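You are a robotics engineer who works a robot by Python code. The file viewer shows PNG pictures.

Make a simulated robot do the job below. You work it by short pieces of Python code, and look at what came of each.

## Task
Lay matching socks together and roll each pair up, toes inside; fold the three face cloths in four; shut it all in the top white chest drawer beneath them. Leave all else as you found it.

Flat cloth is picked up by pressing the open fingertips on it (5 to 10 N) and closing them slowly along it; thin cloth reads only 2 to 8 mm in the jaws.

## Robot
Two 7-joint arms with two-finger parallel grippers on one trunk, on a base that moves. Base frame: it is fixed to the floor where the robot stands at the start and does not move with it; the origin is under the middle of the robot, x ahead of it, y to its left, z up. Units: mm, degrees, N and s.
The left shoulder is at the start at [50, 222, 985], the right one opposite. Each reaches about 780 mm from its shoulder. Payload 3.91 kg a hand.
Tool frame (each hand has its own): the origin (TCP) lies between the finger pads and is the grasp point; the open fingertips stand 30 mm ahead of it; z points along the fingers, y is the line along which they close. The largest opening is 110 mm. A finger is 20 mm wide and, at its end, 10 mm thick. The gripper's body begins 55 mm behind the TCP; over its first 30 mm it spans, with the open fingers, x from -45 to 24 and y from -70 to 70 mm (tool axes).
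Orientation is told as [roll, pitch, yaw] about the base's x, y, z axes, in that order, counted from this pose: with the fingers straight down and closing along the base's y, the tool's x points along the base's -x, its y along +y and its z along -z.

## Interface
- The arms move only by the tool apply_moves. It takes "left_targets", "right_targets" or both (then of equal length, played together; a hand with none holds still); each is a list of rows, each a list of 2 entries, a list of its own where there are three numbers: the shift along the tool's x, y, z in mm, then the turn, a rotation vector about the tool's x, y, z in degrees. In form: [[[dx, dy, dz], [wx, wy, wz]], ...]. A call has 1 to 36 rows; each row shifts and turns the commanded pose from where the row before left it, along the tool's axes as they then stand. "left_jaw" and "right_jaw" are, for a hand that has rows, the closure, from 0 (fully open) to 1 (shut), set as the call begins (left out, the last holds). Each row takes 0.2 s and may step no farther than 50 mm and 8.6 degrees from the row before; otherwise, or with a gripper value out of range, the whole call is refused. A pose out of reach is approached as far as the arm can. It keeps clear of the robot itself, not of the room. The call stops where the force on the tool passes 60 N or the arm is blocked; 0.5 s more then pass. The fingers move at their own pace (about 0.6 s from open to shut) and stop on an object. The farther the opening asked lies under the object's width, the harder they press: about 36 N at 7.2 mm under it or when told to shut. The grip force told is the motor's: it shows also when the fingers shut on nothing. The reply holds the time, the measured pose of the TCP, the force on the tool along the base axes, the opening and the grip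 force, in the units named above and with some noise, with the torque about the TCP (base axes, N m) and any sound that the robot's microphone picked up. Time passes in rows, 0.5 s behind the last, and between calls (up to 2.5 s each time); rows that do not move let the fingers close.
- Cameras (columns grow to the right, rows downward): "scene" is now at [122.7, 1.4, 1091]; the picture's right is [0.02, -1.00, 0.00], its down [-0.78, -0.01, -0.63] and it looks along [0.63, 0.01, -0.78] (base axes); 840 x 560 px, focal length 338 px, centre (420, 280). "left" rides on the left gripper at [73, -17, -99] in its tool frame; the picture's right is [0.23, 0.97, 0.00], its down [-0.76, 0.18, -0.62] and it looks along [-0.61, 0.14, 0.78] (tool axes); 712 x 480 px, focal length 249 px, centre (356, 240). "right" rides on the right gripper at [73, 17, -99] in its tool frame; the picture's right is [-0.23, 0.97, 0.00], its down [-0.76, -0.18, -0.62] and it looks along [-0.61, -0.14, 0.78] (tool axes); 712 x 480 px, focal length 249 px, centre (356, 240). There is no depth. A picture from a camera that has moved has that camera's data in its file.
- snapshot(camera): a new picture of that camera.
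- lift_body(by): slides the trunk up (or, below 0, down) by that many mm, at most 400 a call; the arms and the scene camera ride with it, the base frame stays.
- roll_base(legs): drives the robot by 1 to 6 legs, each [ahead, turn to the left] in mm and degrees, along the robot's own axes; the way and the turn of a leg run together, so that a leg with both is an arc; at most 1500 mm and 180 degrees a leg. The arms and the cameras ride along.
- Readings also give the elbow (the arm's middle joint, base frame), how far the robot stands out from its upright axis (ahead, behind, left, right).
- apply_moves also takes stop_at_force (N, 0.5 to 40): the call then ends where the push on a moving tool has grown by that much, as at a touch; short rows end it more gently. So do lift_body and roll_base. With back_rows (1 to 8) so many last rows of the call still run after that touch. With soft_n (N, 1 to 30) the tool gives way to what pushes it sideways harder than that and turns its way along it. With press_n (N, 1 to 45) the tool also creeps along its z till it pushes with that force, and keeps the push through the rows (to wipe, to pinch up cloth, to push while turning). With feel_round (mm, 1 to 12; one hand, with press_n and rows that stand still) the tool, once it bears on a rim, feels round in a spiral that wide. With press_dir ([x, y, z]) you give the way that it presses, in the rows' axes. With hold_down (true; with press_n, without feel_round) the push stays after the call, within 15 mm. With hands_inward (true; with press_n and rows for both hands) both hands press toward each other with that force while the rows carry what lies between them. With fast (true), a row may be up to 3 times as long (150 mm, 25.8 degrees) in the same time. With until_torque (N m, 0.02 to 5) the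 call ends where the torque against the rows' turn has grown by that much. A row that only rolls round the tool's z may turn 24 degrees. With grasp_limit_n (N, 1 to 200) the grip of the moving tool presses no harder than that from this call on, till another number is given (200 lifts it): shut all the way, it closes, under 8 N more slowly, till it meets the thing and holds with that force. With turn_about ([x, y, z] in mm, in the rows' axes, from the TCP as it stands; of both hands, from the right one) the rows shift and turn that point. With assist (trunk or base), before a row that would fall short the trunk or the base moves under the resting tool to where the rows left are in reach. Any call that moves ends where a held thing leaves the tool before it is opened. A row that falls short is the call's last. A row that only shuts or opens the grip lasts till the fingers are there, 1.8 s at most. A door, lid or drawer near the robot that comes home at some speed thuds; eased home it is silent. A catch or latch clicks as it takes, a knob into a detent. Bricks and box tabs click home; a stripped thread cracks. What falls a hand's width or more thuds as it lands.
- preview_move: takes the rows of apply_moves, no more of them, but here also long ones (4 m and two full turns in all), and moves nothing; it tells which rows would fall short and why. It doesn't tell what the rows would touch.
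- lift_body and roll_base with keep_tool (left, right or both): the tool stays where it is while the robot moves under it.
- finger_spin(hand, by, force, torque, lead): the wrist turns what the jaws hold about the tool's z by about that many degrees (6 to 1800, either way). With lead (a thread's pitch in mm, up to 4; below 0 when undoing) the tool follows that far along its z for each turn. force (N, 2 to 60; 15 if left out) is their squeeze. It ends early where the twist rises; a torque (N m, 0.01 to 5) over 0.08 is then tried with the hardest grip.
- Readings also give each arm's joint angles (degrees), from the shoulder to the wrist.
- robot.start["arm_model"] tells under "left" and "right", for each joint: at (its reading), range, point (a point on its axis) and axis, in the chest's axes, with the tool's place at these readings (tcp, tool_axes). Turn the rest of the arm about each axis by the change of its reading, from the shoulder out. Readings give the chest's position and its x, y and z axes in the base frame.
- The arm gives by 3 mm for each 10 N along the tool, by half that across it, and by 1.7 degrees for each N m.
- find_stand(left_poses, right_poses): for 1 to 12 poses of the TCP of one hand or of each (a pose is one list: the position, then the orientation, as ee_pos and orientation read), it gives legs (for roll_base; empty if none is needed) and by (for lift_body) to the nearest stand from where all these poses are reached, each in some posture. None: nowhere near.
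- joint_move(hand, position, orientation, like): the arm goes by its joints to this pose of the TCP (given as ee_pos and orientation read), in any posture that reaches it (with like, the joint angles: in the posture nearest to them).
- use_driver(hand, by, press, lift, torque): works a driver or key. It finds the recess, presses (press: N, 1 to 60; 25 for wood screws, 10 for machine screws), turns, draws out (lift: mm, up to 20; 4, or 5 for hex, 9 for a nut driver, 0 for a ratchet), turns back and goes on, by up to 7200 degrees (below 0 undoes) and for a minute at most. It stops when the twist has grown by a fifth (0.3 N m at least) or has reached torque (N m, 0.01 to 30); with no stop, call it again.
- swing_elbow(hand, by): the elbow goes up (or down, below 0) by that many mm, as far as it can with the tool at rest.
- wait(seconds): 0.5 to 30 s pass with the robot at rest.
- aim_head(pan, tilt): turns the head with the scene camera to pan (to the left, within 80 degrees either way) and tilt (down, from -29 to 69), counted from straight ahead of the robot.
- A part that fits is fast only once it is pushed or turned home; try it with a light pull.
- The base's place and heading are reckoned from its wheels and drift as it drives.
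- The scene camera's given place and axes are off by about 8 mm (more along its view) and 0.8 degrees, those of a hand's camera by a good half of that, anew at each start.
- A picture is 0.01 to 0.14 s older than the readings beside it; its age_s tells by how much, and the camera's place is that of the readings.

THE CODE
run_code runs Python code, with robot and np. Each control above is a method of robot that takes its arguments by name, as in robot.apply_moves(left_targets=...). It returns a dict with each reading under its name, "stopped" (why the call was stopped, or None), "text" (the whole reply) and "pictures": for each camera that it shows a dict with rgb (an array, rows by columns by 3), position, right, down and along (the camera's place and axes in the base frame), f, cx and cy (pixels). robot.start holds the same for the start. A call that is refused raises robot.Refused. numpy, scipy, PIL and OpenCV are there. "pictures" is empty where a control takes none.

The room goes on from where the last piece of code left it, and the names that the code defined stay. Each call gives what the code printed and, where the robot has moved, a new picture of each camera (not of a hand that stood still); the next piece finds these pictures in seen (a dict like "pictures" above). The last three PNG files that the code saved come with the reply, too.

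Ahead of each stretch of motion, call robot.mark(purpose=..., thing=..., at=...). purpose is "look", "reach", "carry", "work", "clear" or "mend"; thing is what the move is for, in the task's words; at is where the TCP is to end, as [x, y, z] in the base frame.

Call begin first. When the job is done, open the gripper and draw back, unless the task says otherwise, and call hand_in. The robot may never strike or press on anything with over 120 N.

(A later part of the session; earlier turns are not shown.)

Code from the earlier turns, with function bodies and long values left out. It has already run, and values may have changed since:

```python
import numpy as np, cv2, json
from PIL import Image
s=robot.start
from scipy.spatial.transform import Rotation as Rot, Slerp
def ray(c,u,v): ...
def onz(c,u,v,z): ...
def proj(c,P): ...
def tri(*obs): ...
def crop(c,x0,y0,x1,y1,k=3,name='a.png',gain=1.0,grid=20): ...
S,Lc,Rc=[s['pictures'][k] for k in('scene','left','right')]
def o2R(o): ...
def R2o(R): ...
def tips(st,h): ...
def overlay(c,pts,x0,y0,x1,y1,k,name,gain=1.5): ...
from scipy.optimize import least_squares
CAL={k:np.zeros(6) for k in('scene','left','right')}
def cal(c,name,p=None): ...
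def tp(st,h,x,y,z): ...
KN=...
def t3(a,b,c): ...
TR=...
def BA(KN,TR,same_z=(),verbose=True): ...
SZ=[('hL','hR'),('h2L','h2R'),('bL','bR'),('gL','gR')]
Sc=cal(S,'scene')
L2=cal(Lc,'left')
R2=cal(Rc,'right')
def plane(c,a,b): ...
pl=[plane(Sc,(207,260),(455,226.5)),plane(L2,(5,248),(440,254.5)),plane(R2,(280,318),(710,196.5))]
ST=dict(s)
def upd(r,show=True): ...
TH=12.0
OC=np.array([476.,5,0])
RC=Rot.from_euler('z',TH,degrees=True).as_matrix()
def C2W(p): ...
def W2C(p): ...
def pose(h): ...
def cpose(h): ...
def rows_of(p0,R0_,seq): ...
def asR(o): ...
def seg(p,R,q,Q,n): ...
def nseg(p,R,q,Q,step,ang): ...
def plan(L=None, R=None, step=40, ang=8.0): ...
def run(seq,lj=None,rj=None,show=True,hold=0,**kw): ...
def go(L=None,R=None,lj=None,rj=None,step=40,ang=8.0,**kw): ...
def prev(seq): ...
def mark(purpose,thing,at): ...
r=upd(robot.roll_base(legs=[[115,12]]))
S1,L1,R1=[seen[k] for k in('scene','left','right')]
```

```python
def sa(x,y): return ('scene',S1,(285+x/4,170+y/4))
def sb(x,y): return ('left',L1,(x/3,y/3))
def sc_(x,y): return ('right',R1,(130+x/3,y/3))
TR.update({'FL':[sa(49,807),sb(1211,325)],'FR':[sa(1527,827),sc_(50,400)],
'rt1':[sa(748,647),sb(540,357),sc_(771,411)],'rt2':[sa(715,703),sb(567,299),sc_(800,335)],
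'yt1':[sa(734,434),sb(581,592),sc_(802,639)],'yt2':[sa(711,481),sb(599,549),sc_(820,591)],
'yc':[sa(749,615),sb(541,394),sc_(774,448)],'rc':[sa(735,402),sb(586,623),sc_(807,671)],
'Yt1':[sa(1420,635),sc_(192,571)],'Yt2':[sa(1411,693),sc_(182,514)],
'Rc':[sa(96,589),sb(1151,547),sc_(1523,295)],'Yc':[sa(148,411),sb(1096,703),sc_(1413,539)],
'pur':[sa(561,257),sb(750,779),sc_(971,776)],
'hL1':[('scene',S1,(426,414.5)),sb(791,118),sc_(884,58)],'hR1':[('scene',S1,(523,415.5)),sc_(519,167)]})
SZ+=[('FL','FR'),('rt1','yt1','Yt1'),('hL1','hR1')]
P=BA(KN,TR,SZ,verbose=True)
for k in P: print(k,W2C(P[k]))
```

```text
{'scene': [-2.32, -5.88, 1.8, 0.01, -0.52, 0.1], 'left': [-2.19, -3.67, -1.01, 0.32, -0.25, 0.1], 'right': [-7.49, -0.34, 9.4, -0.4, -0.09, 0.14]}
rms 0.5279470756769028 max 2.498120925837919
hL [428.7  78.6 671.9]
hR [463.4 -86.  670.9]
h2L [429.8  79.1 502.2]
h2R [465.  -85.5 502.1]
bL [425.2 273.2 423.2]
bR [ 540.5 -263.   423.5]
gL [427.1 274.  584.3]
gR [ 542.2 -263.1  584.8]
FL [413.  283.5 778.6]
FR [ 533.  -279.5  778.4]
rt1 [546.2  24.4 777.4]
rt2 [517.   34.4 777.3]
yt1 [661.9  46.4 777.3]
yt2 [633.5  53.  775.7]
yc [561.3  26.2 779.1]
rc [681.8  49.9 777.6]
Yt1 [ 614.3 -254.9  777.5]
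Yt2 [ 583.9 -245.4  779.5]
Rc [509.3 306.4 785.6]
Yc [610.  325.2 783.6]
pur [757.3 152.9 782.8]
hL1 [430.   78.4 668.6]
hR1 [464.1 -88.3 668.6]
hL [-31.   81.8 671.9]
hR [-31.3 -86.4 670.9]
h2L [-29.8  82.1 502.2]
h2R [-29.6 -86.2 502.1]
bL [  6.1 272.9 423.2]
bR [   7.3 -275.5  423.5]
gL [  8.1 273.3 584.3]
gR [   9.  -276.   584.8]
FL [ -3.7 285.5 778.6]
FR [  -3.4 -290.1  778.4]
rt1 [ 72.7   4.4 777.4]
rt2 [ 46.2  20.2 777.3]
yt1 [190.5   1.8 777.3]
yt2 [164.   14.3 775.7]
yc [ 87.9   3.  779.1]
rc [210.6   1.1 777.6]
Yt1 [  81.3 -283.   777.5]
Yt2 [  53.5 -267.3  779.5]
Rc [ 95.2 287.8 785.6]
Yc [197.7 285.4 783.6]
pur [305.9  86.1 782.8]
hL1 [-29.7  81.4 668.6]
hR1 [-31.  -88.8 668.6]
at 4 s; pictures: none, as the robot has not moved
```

```python
ZT=776.
def ortho(c,name,z=None,u=(-60,600),v=(-330,330),k=1.6,fn='a.png',gain=1.0,pts=(),grid=50,ret=False):
    z=ZT+3 if z is None else z;c=cal(c,name)
    U=u[1]-np.arange(int((u[1]-u[0])*k))/k;V=v[1]-np.arange(int((v[1]-v[0])*k))/k
    UU,VV=np.meshgrid(U,V,indexing='ij');Pw=C2W(np.stack([UU,VV,np.full_like(UU,z)],-1))
    m=(proj(c,Pw)-.5).astype(np.float32)
    m[((Pw-c['position'])@c['along'])<5]=-10
    im=cv2.remap(c['rgb'],m[...,0],m[...,1],cv2.INTER_CUBIC)
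    im=np.clip(im*float(gain),0,255).astype(np.uint8)
    if ret:return im,UU,VV
    ov=im.copy()
    for a in range(int(np.ceil(u[0]/grid))*grid,u[1],grid):
        y=int((u[1]-a)*k);cv2.line(ov,(0,y),(ov.shape[1],y),(0,255,255),1)
    for a in range(int(np.ceil(v[0]/grid))*grid,v[1],grid):
        x=int((v[1]-a)*k);cv2.line(ov,(x,0),(x,ov.shape[0]),(0,255,255),1)
    im=cv2.addWeighted(ov,.25,im,.75,0)
    for a in range(int(np.ceil(u[0]/grid))*grid,u[1],grid):cv2.putText(im,str(a),(2,int((u[1]-a)*k)-2),0,.45,(0,255,255),1)
    for a in range(int(np.ceil(v[0]/grid))*grid,v[1],grid):cv2.putText(im,str(a),(int((v[1]-a)*k)+2,12),0,.45,(0,255,255),1)
    for p in pts:cv2.circle(im,(int((v[1]-p[1])*k),int((u[1]-p[0])*k)),4,(0,255,0),-1)
    Image.fromarray(im).save(fn)
ortho(S1,'scene',fn='a.png');ortho(R1,'right',fn='b.png');ortho(S,'scene',fn='c.png')
```

```text
at 4 s; pictures: a.png, b.png, c.png
```

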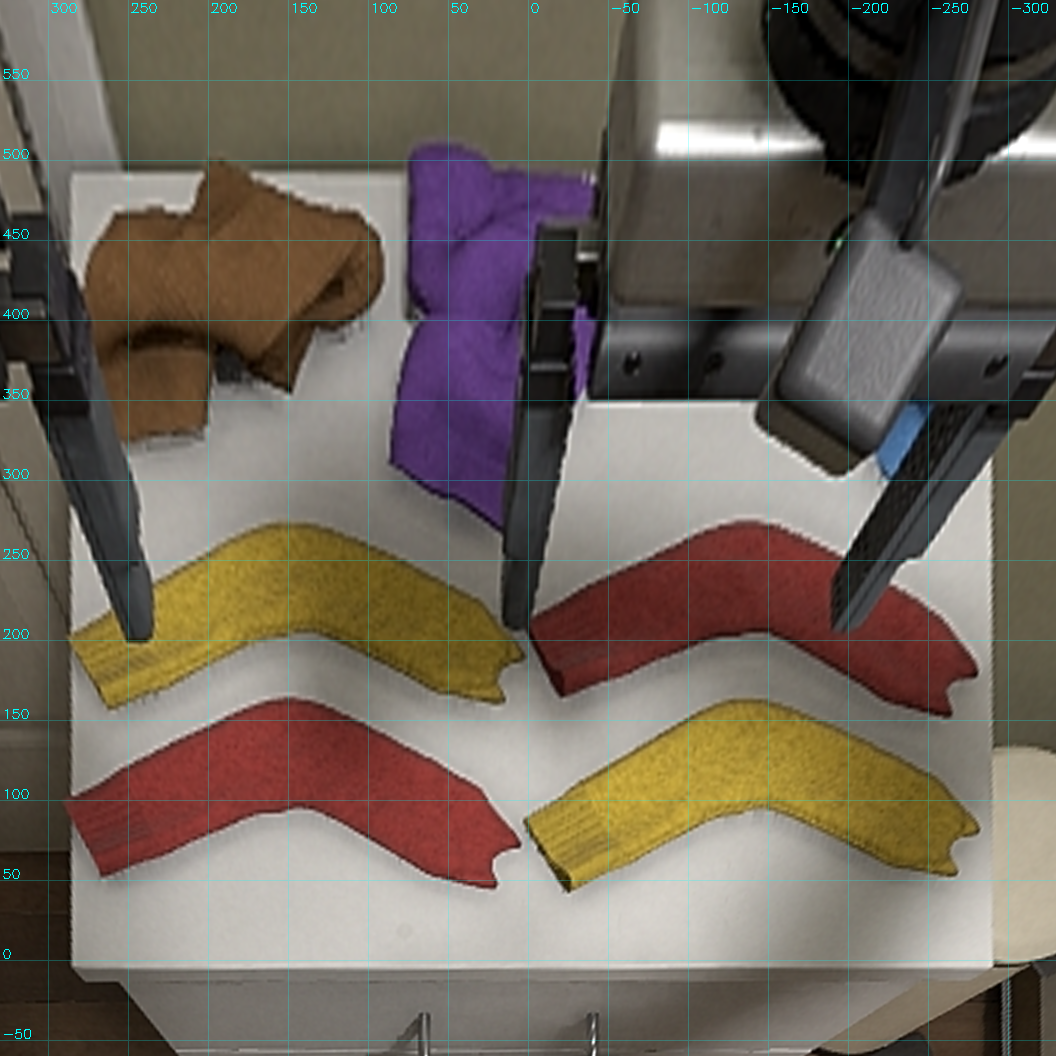

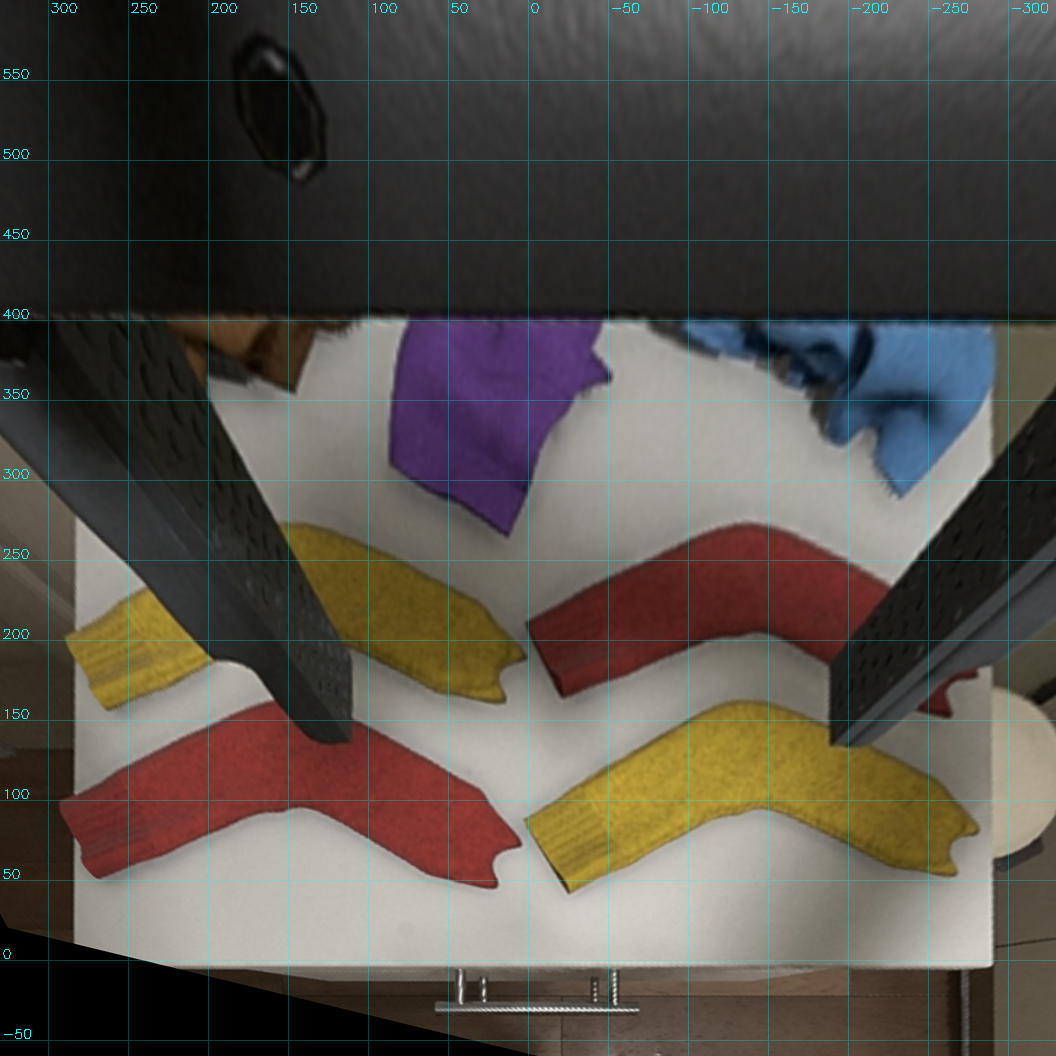

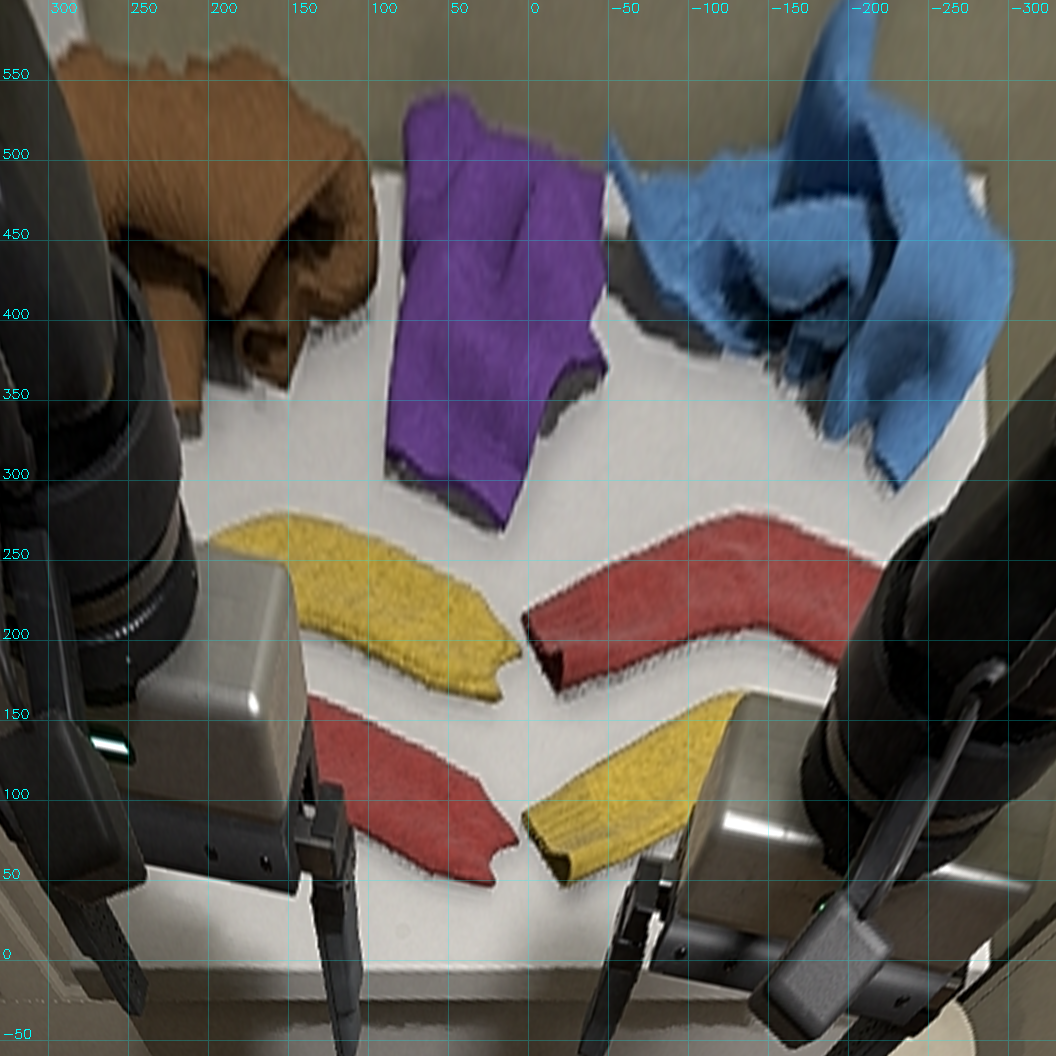

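```python
import time
AM=s['arm_model']
def fk(h,q,allp=False):
    m=AM[h];R=np.eye(3);t=np.zeros(3);pts=[]
    for i in range(7):
        a=np.array(m['axis'][i]);p=np.array(m['point'][i]);pts.append(R@p+t)
        Ri=Rot.from_rotvec(a/np.linalg.norm(a)*np.radians(q[i]-m['at'][i])).as_matrix()
        t=R@(p-Ri@p)+t;R=R@Ri
    Tp=R@np.array(m['tcp'])+t;TR_=R@np.array(m['tool_axes']).T
    cp=np.array(ST['chest position']);CA=np.array(ST['chest axes']).T
    f=lambda x:W2C(cp+CA@x)
    if allp:return f(Tp),RC.T@CA@TR_,[f(x) for x in pts]
    return f(Tp),RC.T@CA@TR_
for h in('left','right'):
    p,R,pts=fk(h,ST[h+'_joint angles'],True);print(p,cpose(h)[0],R2o(R),pts[1],pts[3],pts[5])
def ik(h,p,R,q0,w=0.02):
    rg=np.array(AM[h]['range']);q0=np.clip(np.array(q0,float),rg[:,0]+1e-3,rg[:,1]-1e-3);R=asR(R)
    def res(q):
        a,B=fk(h,q);return np.r_[a-p,3*Rot.from_matrix(B@R.T).as_rotvec(degrees=True),w*(q-q0)]
    o=least_squares(res,q0,bounds=(rg[:,0],rg[:,1]));return o.x,np.linalg.norm(o.fun[:3]),np.linalg.norm(o.fun[3:6])/3
def axR(z,x):
    z=np.array(z,float);z/=np.linalg.norm(z);x=np.array(x,float);x-=z*(x@z);x/=np.linalg.norm(x);return np.stack([x,np.cross(z,x),z],1)
def dirv(az,dn): a,d=np.radians([az,dn]);return np.array([np.cos(a)*np.cos(d),np.sin(a)*np.cos(d),-np.sin(d)])
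for az in(0,30,60,90):
  for xs in(1,-1):
    R=axR(dirv(az,25),[0,0,xs]);p=np.array([130,0,900.]);q=ST['right_joint angles']
    for a,B in seg(*cpose('right'),p,R,8): q,e,f=ik('right',a,B,q)
    print(az,xs,q.round(),round(e,1),round(f,1),fk('right',q,True)[2][3])
r=robot.preview_move(right_targets=rows_of(*cpose('right'),[(np.array([130,0,900.]),axR(dirv(45,25),[0,0,-1]))]));print(r)
```

```text
[  22.7  233.5 1031.9] [  22.4  233.3 1031.9] [-0.  -0.  -0.2] [-300.4  303.  1173.6] [ -75.3  498.4 1161.4] [  22.6  233.6 1221.9]
[  38.8  -21.6 1016.3] [  38.9  -21.7 1016.7] [-0.   0.1 -0.2] [-302.6 -141.4 1173.6] [ -46.7 -294.5 1167.9] [  39.1  -21.5 1206.3]
0 1 [ -11.  -23.   -2.  113. -164.   34.  -35.] 17.0 16.1 [-334.5  -24.5  901.1]
0 -1 [ 102.    5. -147.  114. -164.   80.  -33.] 0.0 0.0 [  -8.4 -157.9 1219.7]
30 1 [   9.   23.  -30.  115. -164.   45.   10.] 0.0 0.0 [-244.5 -248.5  901.4]
30 -1 [   9.   23.  -30.  115. -164.   45. -170.] 0.0 0.0 [-244.6 -248.2  901.2]
60 1 [ 47.  50. -72. 103. -91.  18. -31.] 0.0 0.0 [-148.  -357.1 1037.5]
60 -1 [  76.   49. -110.  103. -129.   -3. -159.] 0.0 0.0 [-103.1 -356.  1117.9]
90 1 [ 51.  40. -66.  80. -53.  55. -82.] 0.0 0.0 [-113.  -320.4 1028.7]
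90 -1 [  93.   33. -136.   80. -160.  -44. -127.] 0.0 0.0 [ -46.8 -294.7 1173. ]
{'stopped': None, 'text': 'every row is in reach', 'every row is in reach': '', 'pictures': {}}
at 4 s; pictures: scene
```

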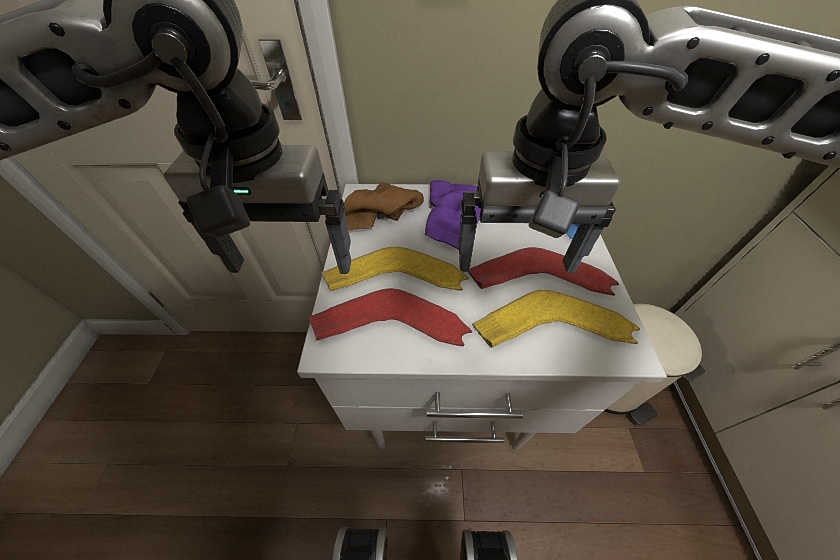

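```python
def spinprev(h,p,R,sg=1,n=28,d=20,pre=()):
    seq=list(pre)+[(np.array(p,float),R)]
    for i in range(1,n+1): seq.append((np.array(p,float),R@Rot.from_euler('z',sg*d*i,degrees=True).as_matrix()))
    return robot.preview_move(**{h+'_targets':rows_of(*cpose(h),seq)})['text']
for az,dn,p in[(45,25,(130,0,900)),(60,25,(130,0,900)),(75,25,(130,30,900)),(90,20,(130,30,900)),(60,10,(130,30,900))]:
    t0=time.time();print(az,dn,spinprev('right',p,axR(dirv(az,dn),[0,0,-1])),round(time.time()-t0,1))
```

```text
45 25 right hand would fall short: row 21, 22, 23, 24, 25, 26, 27, 28, 29 (row 21: the arm would meet the robot's body; short by 0.0 mm and 3.0 degrees; another posture of the arm reaches the last pose; with assist the robot looks for a place from which the rows are in reach) 0.5
60 25 right hand would fall short: row 20, 21, 29 (row 20: joint 7 at its end (1 is at the shoulder); short by 0.0 mm and 19.0 degrees; another posture of the arm reaches the last pose; with assist the robot looks for a place from which the rows are in reach) 0.4
75 25 right hand would fall short: row 18, 19, 20, 21, 22, 23, 24, 25, 26, 27, 28, 29 (row 18: joint 3, 7 at its end (1 is at the shoulder); short by 2.0 mm and 11.0 degrees; another posture of the arm reaches the last pose; with assist the robot looks for a place from which the rows are in reach) 0.4
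90 20 right hand would fall short: row 1, 2, 3, 4, 5, 6, 26, 27, 28, 29 (row 1: joint 7 at its end (1 is at the shoulder); short by 61.0 mm and 43.0 degrees; another posture of the arm reaches the last pose; with assist the robot looks for a place from which the rows are in reach) 0.3
60 10 right hand would fall short: row 20, 21, 22, 23, 29 (row 20: joint 7 at its end (1 is at the shoulder); short by 0.0 mm and 18.0 degrees; another posture of the arm reaches the last pose; with assist the robot looks for a place from which the rows are in reach) 0.4
at 4 s; pictures: scene
```

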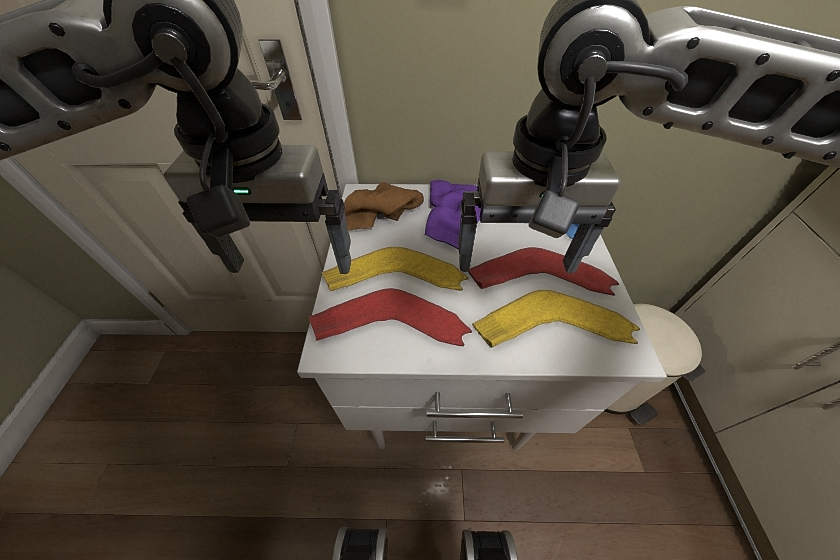

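```python
def jaw(w): return float(np.clip(1-w/110,0,1))
def yawR(y,tilt=0,taz=0):
    # top-down with yaw y; fingers lean by tilt toward azimuth taz
    a=np.radians(taz);ax=np.array([np.sin(a),-np.cos(a),0])
    return Rot.from_rotvec(ax*np.radians(tilt)).as_matrix()@o2R([0,0,y])
sq=plan(L=[((190,251,850),[0,0,115.5])],R=[((197,46,850),[0,0,-25])])
prev(sq)
mark('reach','far yellow sock',[190,251,806])
r=run(sq,lj=jaw(72),rj=jaw(42))
```

```text
every row is in reach
t 7.8 stopped None
  left c [190.6 250.3 850.4] o [  0.1  -0.2 115.3] F [-0.7, -0.9, 0.6] open 72.0 gf 0.0 q [69, 26, -80, 66, -107, 84, -25]
  right c [197.   46.  850.3] o [ -0.1   0.2 -25. ] F [1.7, -0.7, 2.3] open 42.5 gf 0.1 q [75, 4, -89, 48, -101, 80, -110]
   left joints allow a turn about the tool's z of: [140.0, -200.0] | right joints allow a turn about the tool's z of: [290.0, -60.0]
at 8 s; pictures: scene, right, left
```

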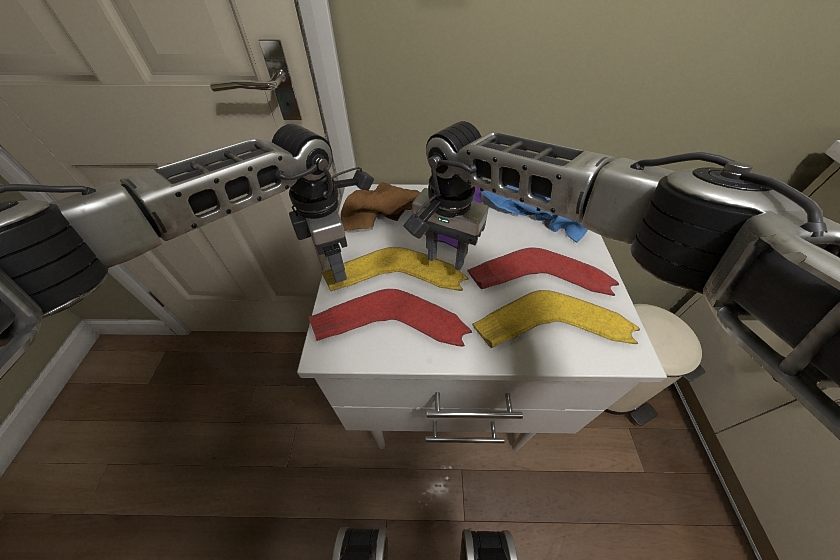

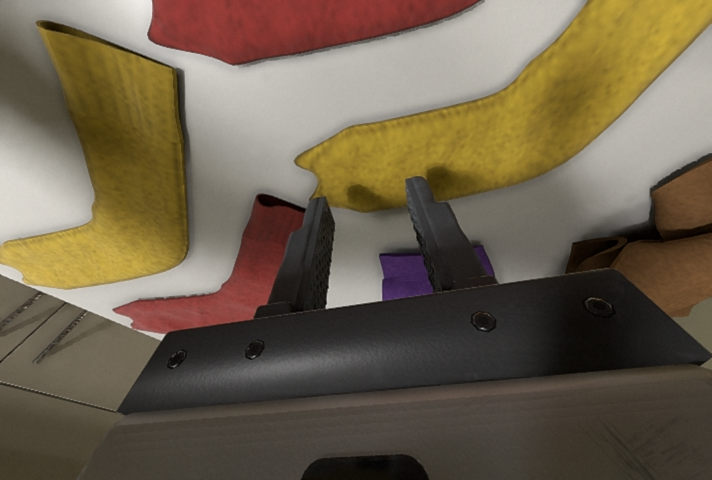

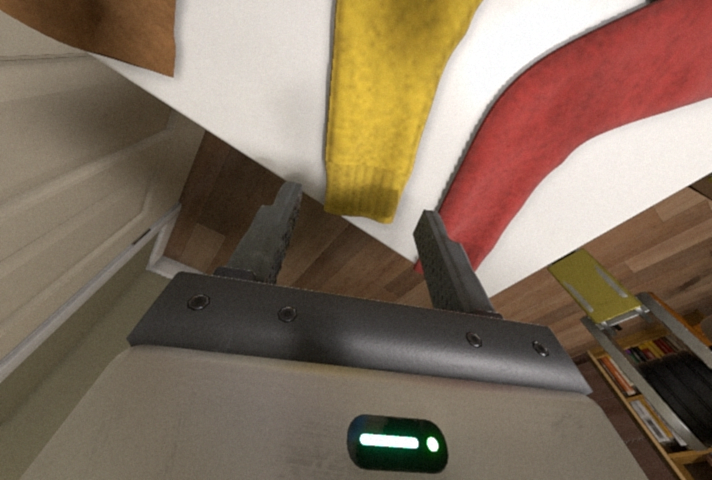

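```python
def foot(h):
    p,R=cpose(h);w=ST[h+'_opening']/2
    return [p+R@np.array([x,sg*(w+t),30]) for sg in(1,-1) for x,t in((10,0),(-10,0),(-10,10),(10,10))]
ortho(seen['left'],'left',u=(100,300),v=(130,330),k=3,fn='a.png',pts=foot('left'))
ortho(seen['right'],'right',u=(100,300),v=(-50,150),k=3,fn='b.png',pts=foot('right'))
go(L=[((190,251,816),None)],R=[((197,46,816),None)],step=25)
def still(hs,n=5,lj=None,rj=None,show=True,**kw):
    a={h+'_targets':[[[0,0,0],[0,0,0]]]*n for h in hs}
    if lj is not None:a['left_jaw']=lj
    if rj is not None:a['right_jaw']=rj
    return upd(robot.apply_moves(**a,**kw),show)
r=still(['left','right'],5,press_n=7)
```

```text
t 8.6 stopped None
  left c [189.5 251.2 816. ] o [  0.1  -0.2 115.1] F [0.6, 0.5, -0.1] open 72.0 gf 0.1 q [66, 25, -81, 63, -109, 80, -27]
  right c [197.4  46.1 815.9] o [ -0.1   0.2 -25. ] F [1.0, 0.1, -0.5] open 42.5 gf 0.1 q [72, 1, -90, 43, -102, 76, -112]
   left joints allow a turn about the tool's z of: [140.0, -220.0] | right joints allow a turn about the tool's z of: [290.0, -60.0]
t 9.8 stopped None
  left c [189.3 251.7 810.1] o [  0.    0.  115.4] F [-0.5, 0.8, 8.1] open 72.0 gf 0.4 q [66, 25, -81, 62, -109, 79, -27]
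  right c [197.7  46.1 811.9] o [  0.1   0.  -25.1] F [0.3, -0.6, 7.2] open 42.5 gf 0.2 q [71, 1, -90, 41, -102, 76, -113]
   left_mean force: [0.3, 0.53, 3.0] | right_mean force: [0.25, 0.04, 4.42] | left joints allow a turn about the tool's z of: [140.0, -220.0] | right joints allow a turn about the tool's z of: [290.0, -60.0]
at 10 s; pictures: scene, right, left, a.png, b.png
```

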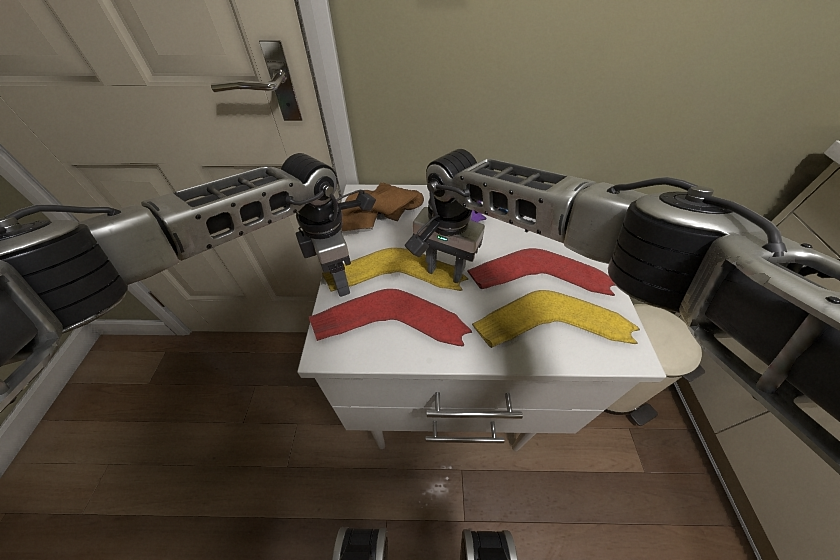

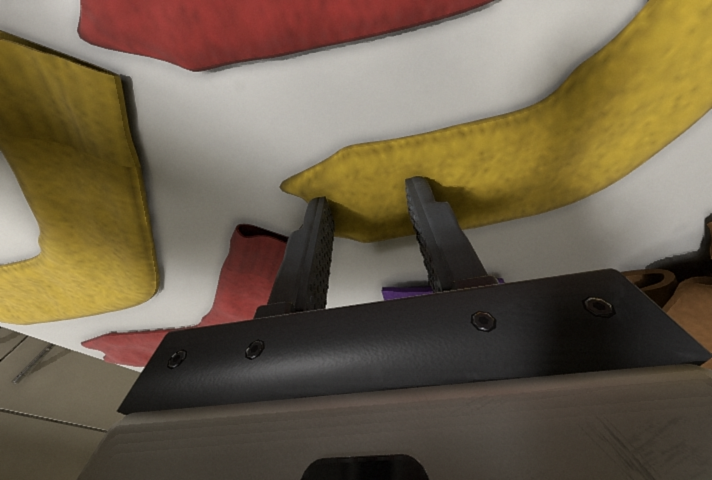

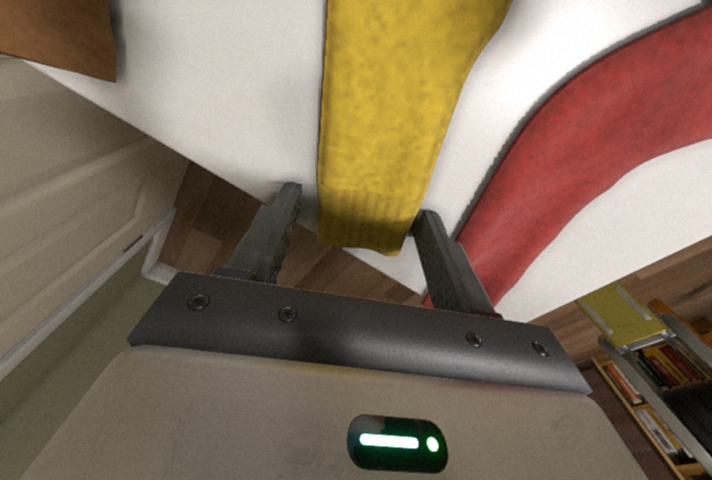

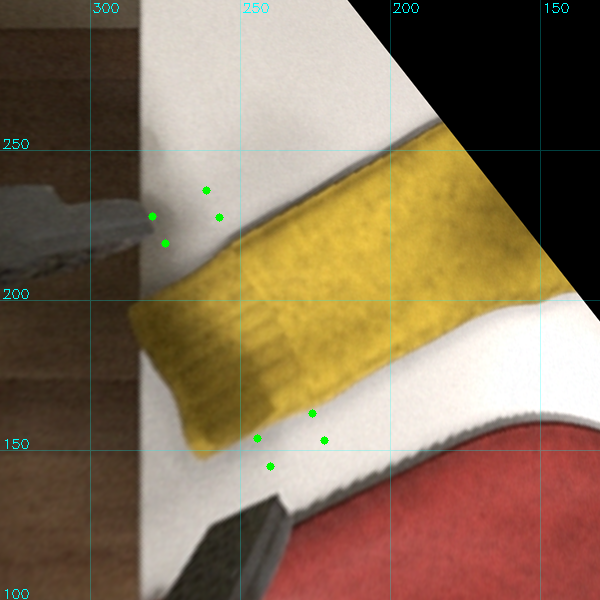

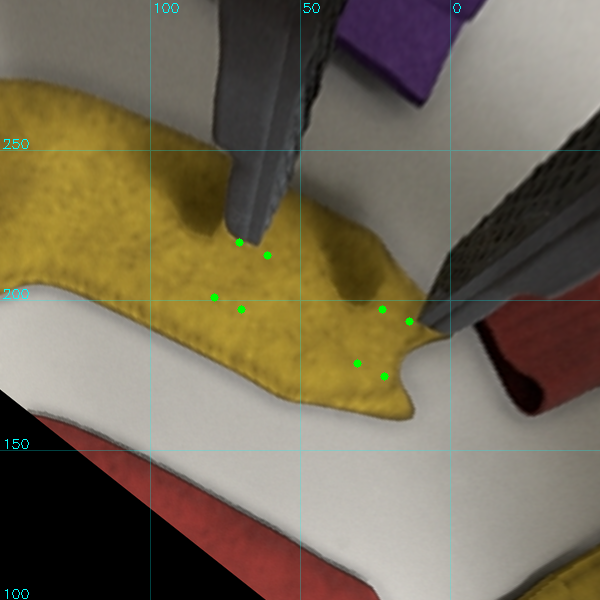

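```python
ZT=780.;ZC=810.
r=still(['left','right'],6,lj=1,rj=1,press_n=6,grasp_limit_n=20)
mark('carry','far yellow sock onto the near yellow sock',[79,-34,822])
r=go(L=[((189,251,880),None)],R=[((197,50,880),None)],step=25)
```

```text
t 14.1 stopped None
  left c [189.1 251.  810.1] o [  0.    0.1 115.3] F [-2.6, -2.1, 6.0] open 5.0 gf 20.8 q [66, 25, -81, 62, -109, 79, -27]
  right c [197.9  46.7 812. ] o [  0.1  -0.2 -25.1] F [1.3, 2.0, 5.9] open 3.4 gf 22.3 q [71, 0, -90, 41, -102, 76, -113]
   left_mean force: [-1.98, -1.9, 5.88] | right_mean force: [1.26, 1.99, 6.08] | left joints allow a turn about the tool's z of: [140.0, -220.0] | right joints allow a turn about the tool's z of: [290.0, -60.0]
t 15.7 stopped None
  left c [189.4 251.8 877. ] o [  0.    0.1 115.3] F [0.4, -0.9, -1.0] open 5.3 gf 21.9 q [71, 28, -79, 70, -106, 86, -24]
  right c [196.3  49.7 877.2] o [ -0.2  -0.1 -25.1] F [0.5, 0.4, -0.5] open 3.4 gf 22.2 q [77, 4, -89, 52, -100, 83, -108]
   left joints allow a turn about the tool's z of: [150.0, -200.0] | right joints allow a turn about the tool's z of: [280.0, -60.0]
at 16 s; pictures: scene, right, left
```

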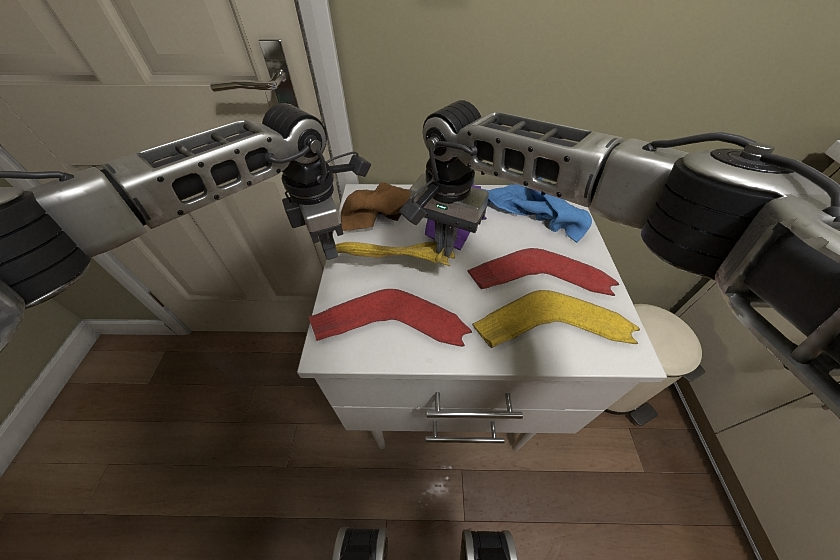

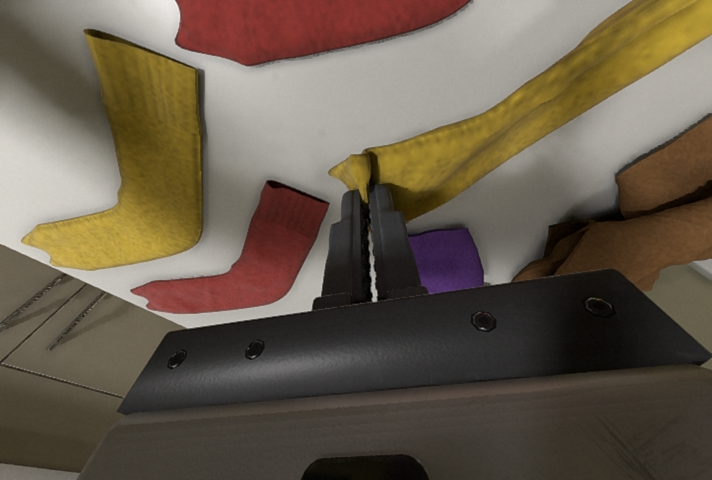

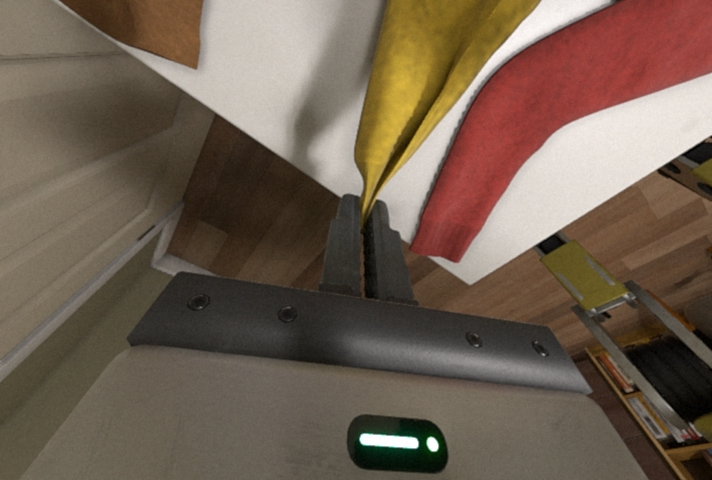

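```python
sq=plan(L=[((95,-34,875),[0,0,120]),((80,-34,818),[0,0,120],20)],R=[((105,-226,875),[0,0,-23]),((91,-224,818),[0,0,-23],20)])
prev(sq)
r=run(sq)
```

```text
every row is in reach
t 18.4 stopped None
  left c [ 81.2 -34.4 816.9] o [  0.1   0.1 119.9] F [0.0, -0.7, 0.8] open 5.3 gf 21.7 q [65, -11, -88, 56, -114, 82, 9]
  right c [  91.1 -224.   816.8] o [  0.2  -0.1 -23.2] F [1.4, 1.2, 1.6] open 3.4 gf 22.7 q [68, 56, -91, 92, -104, 71, -118]
   left joints allow a turn about the tool's z of: [180.0, -170.0] | right joints allow a turn about the tool's z of: [290.0, -50.0]
at 18 s; pictures: scene, right, left
```

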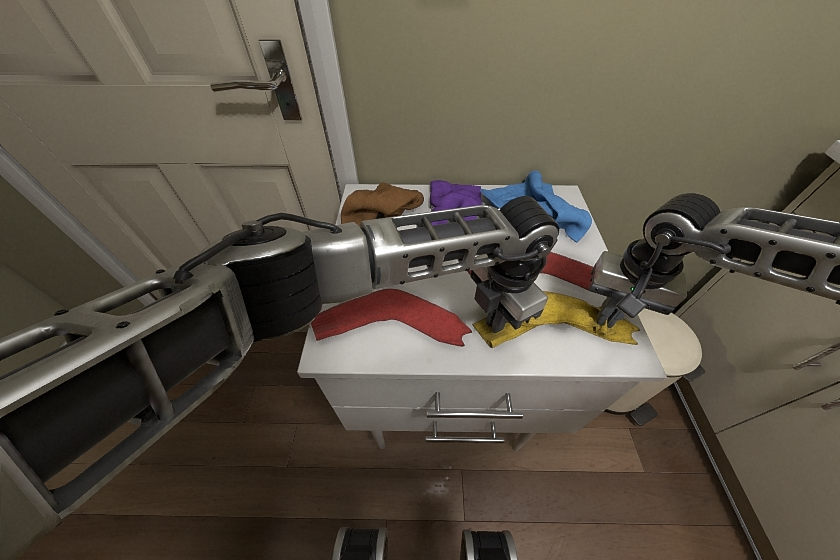

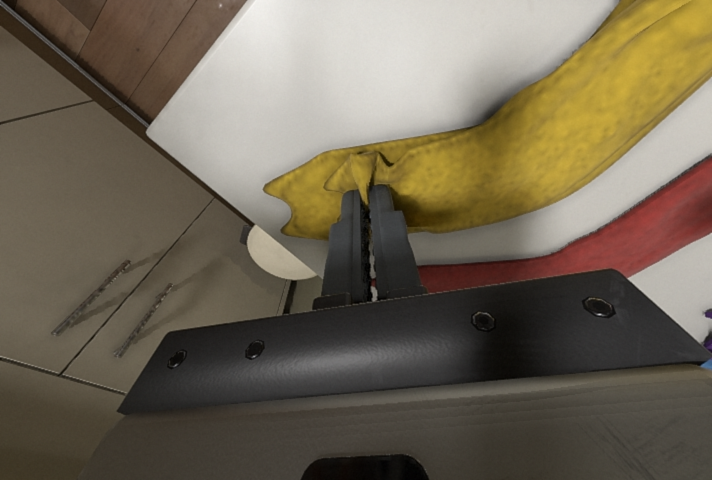

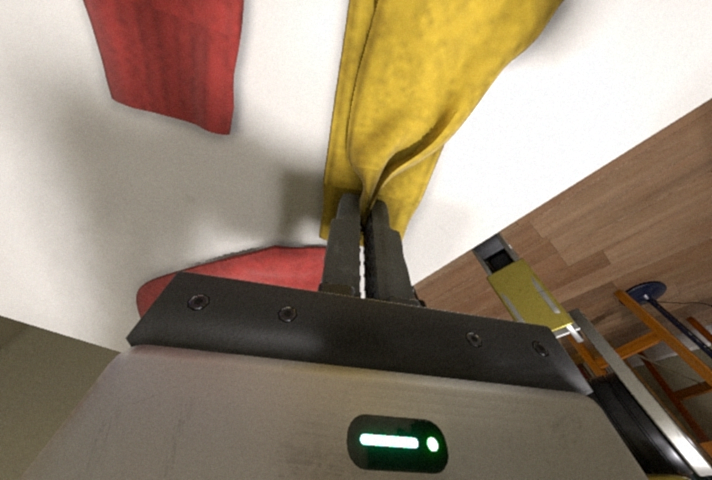

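```python
mark('clear','yellow socks',[85,-240,880])
r=go(L=[((80,-34,817),None),((80,-34,817),None)],R=[((87,-236,818),None,5),((85,-240,880),None,25)],lj=jaw(76),rj=jaw(50))
ortho(seen['right'],'right',u=(0,250),v=(-320,30),k=3,fn='b.png')
```

```text
t 20.1 stopped None
  left c [ 80.4 -34.5 817. ] o [  0.1   0.1 119.9] F [-0.2, 0.4, 0.0] open 76.1 gf 0.1 q [65, -11, -88, 56, -114, 82, 9]
  right c [  84.9 -240.   879.7] o [  0.2  -0.1 -22.7] F [-0.5, 0.1, 1.3] open 49.9 gf 0.1 q [73, 62, -87, 99, -100, 79, -120]
   left joints allow a turn about the tool's z of: [180.0, -170.0] | right joints allow a turn about the tool's z of: [290.0, -50.0]
at 20 s; pictures: scene, right, left, b.png
```

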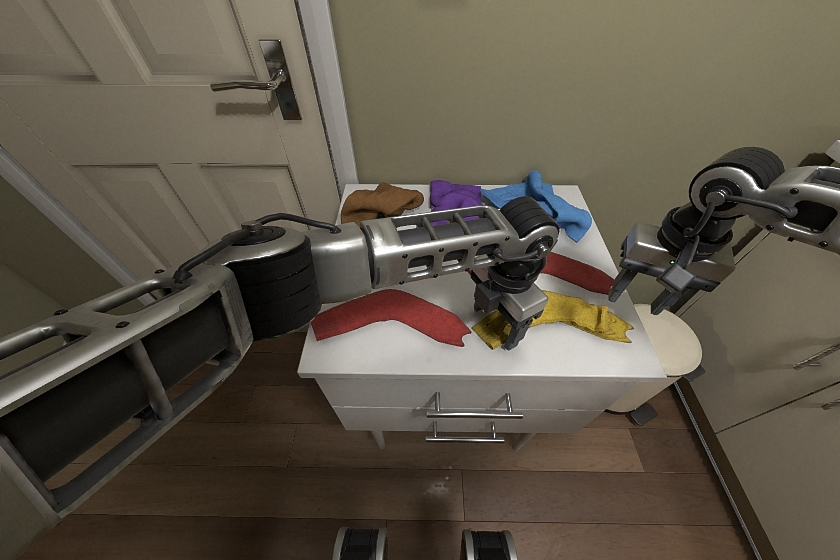

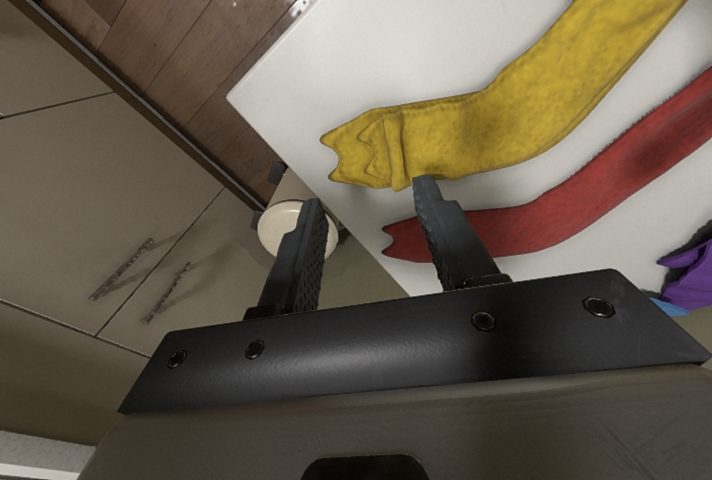

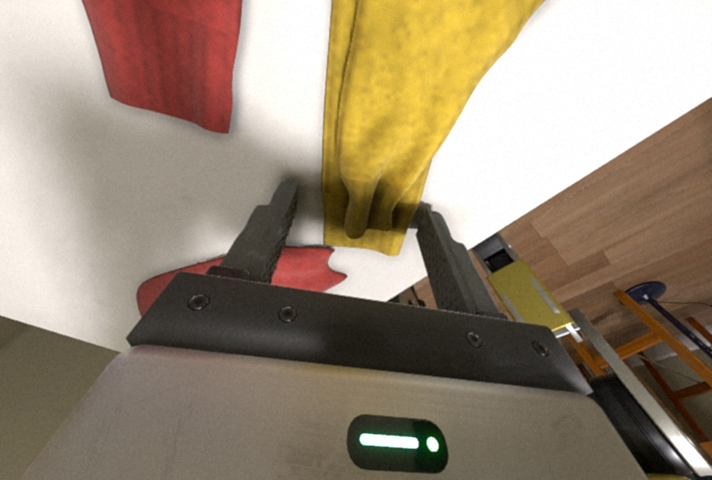

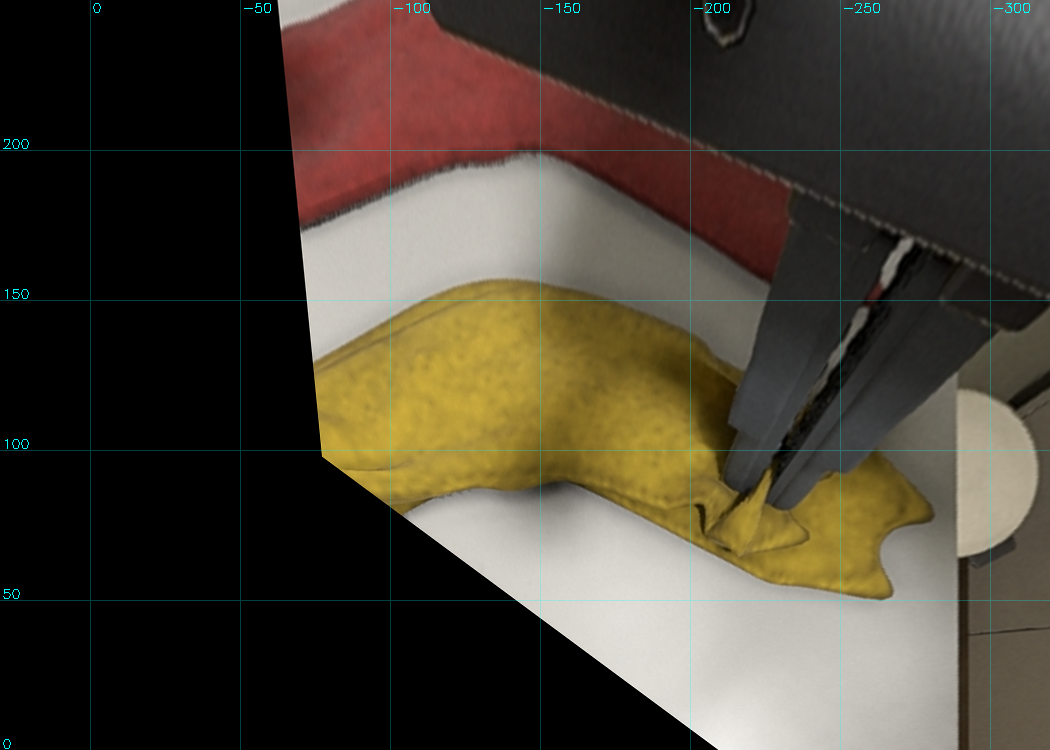

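```python
mark('reach','cuffs of the yellow pair',[80,-33,810])
go(L=[((78.5,-33,813),None)],show=False)
r=still(['left'],3,press_n=6)
r=still(['left'],5,lj=1,press_n=6,grasp_limit_n=25)
mark('work','yellow pair',[120,40,1150])
sq=plan(L=[((85,-70,900),[0,0,122],30),((95,-90,1020),[0,0,130],30),((120,20,1150),[0,0,150],30)])
prev(sq)
r=run(sq)
```

```text
t 21.5 stopped None
  left c [ 78.4 -32.1 810.1] o [  0.    0.1 119.9] F [-0.5, -0.6, 5.4] open 76.1 gf 0.1 q [64, -11, -88, 57, -115, 82, 9]
  right c [  84.7 -239.8  880. ] o [  0.2  -0.2 -22.7] F [-0.4, 0.1, 1.5] open 49.9 gf 0.1 q [73, 62, -87, 99, -100, 79, -120]
   left_mean force: [-0.04, -0.92, 2.4] | right_mean force: [-0.48, 0.07, 1.5] | left joints allow a turn about the tool's z of: [180.0, -170.0]
t 24.7 stopped None
  left c [ 78.2 -32.9 810.1] o [  0.    0.  120.2] F [0.4, 0.2, 7.3] open 6.2 gf 22.7 q [64, -11, -88, 56, -115, 82, 9]
  right c [  84.5 -239.8  880.1] o [  0.2  -0.2 -22.7] F [-0.5, -0.3, 1.2] open 49.9 gf 0.0 q [73, 62, -87, 99, -100, 79, -120]
   left_mean force: [0.28, 0.13, 6.01] | right_mean force: [-0.35, -0.1, 1.31] | left joints allow a turn about the tool's z of: [180.0, -170.0]
every row is in reach
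t 28.2 stopped None
  left c [ 119.4   20.1 1148.3] o [  0.    0.  149.8] F [0.1, -1.0, -1.3] open 6.2 gf 22.6 q [107, -4, -82, 58, -79, 104, 34]
  right c [  84.9 -240.   879.6] o [  0.1  -0.1 -22.7] F [-0.3, 0.2, -0.8] open 49.9 gf 0.0 q [73, 62, -87, 99, -100, 79, -120]
   left joints allow a turn about the tool's z of: [200.0, -140.0]
at 28 s; pictures: scene, left
```

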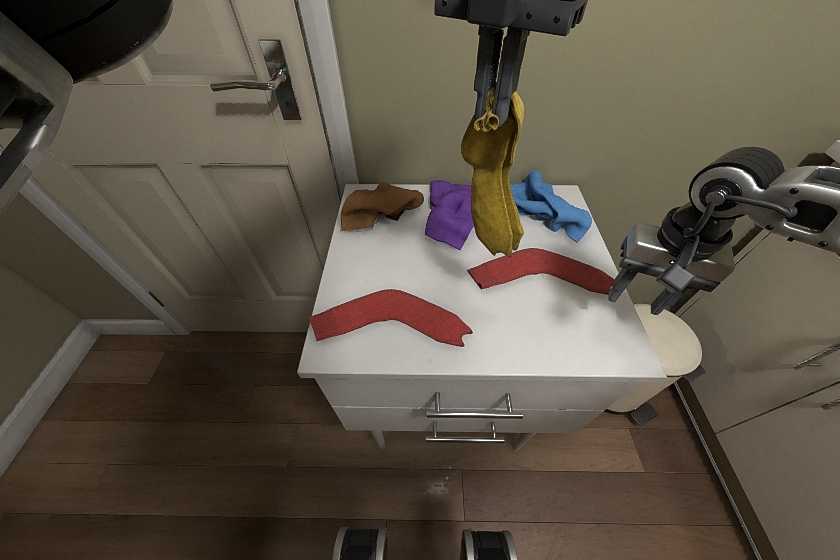

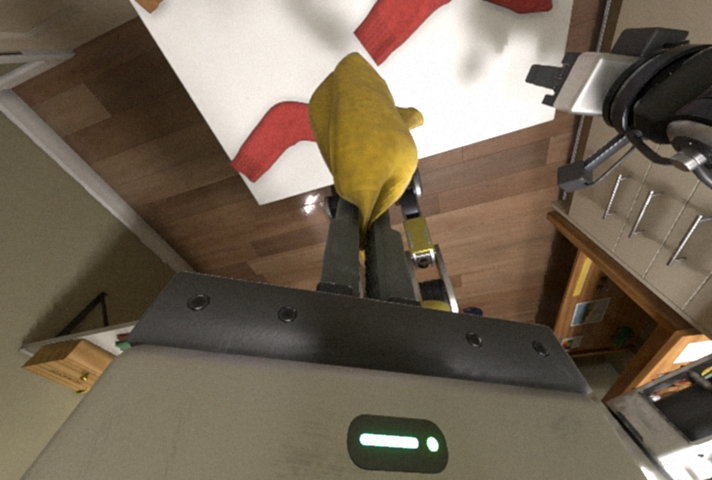

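```python
def snap(n): 
    r=robot.snapshot(camera=n);return r['pictures'][n]
def on(c,n,u,v,z): return W2C(onz(cal(c,n),u,v,z))
def tric(*obs):
    P,e=tri(*[(cal(c,n),u,v) for c,n,u,v in obs]);return W2C(P),e
def pj(c,n,P): return proj(cal(c,n),C2W(P))
S2=seen['scene'];crop(S2,420,60,580,280,5,'a.png',1.3)
for z in(860,880,900,920,940):print(z,on(S2,'scene',508,255,z),on(S2,'scene',494,253,z),on(seen['left'],'left',422,117,z))
```

```text
860 [176.2 -56.  860. ] [180.7 -32.7 860. ] [ 89.8 -65.2 860. ]
880 [157.3 -49.4 880. ] [161.6 -27.2 880. ] [ 95.3 -61.9 880. ]
900 [138.4 -42.7 900. ] [142.5 -21.7 900. ] [100.8 -58.6 900. ]
920 [119.5 -36.1 920. ] [123.3 -16.1 920. ] [106.2 -55.3 920. ]
940 [100.6 -29.4 940. ] [104.2 -10.6 940. ] [111.7 -52.  940. ]
at 28 s; pictures: a.png
```

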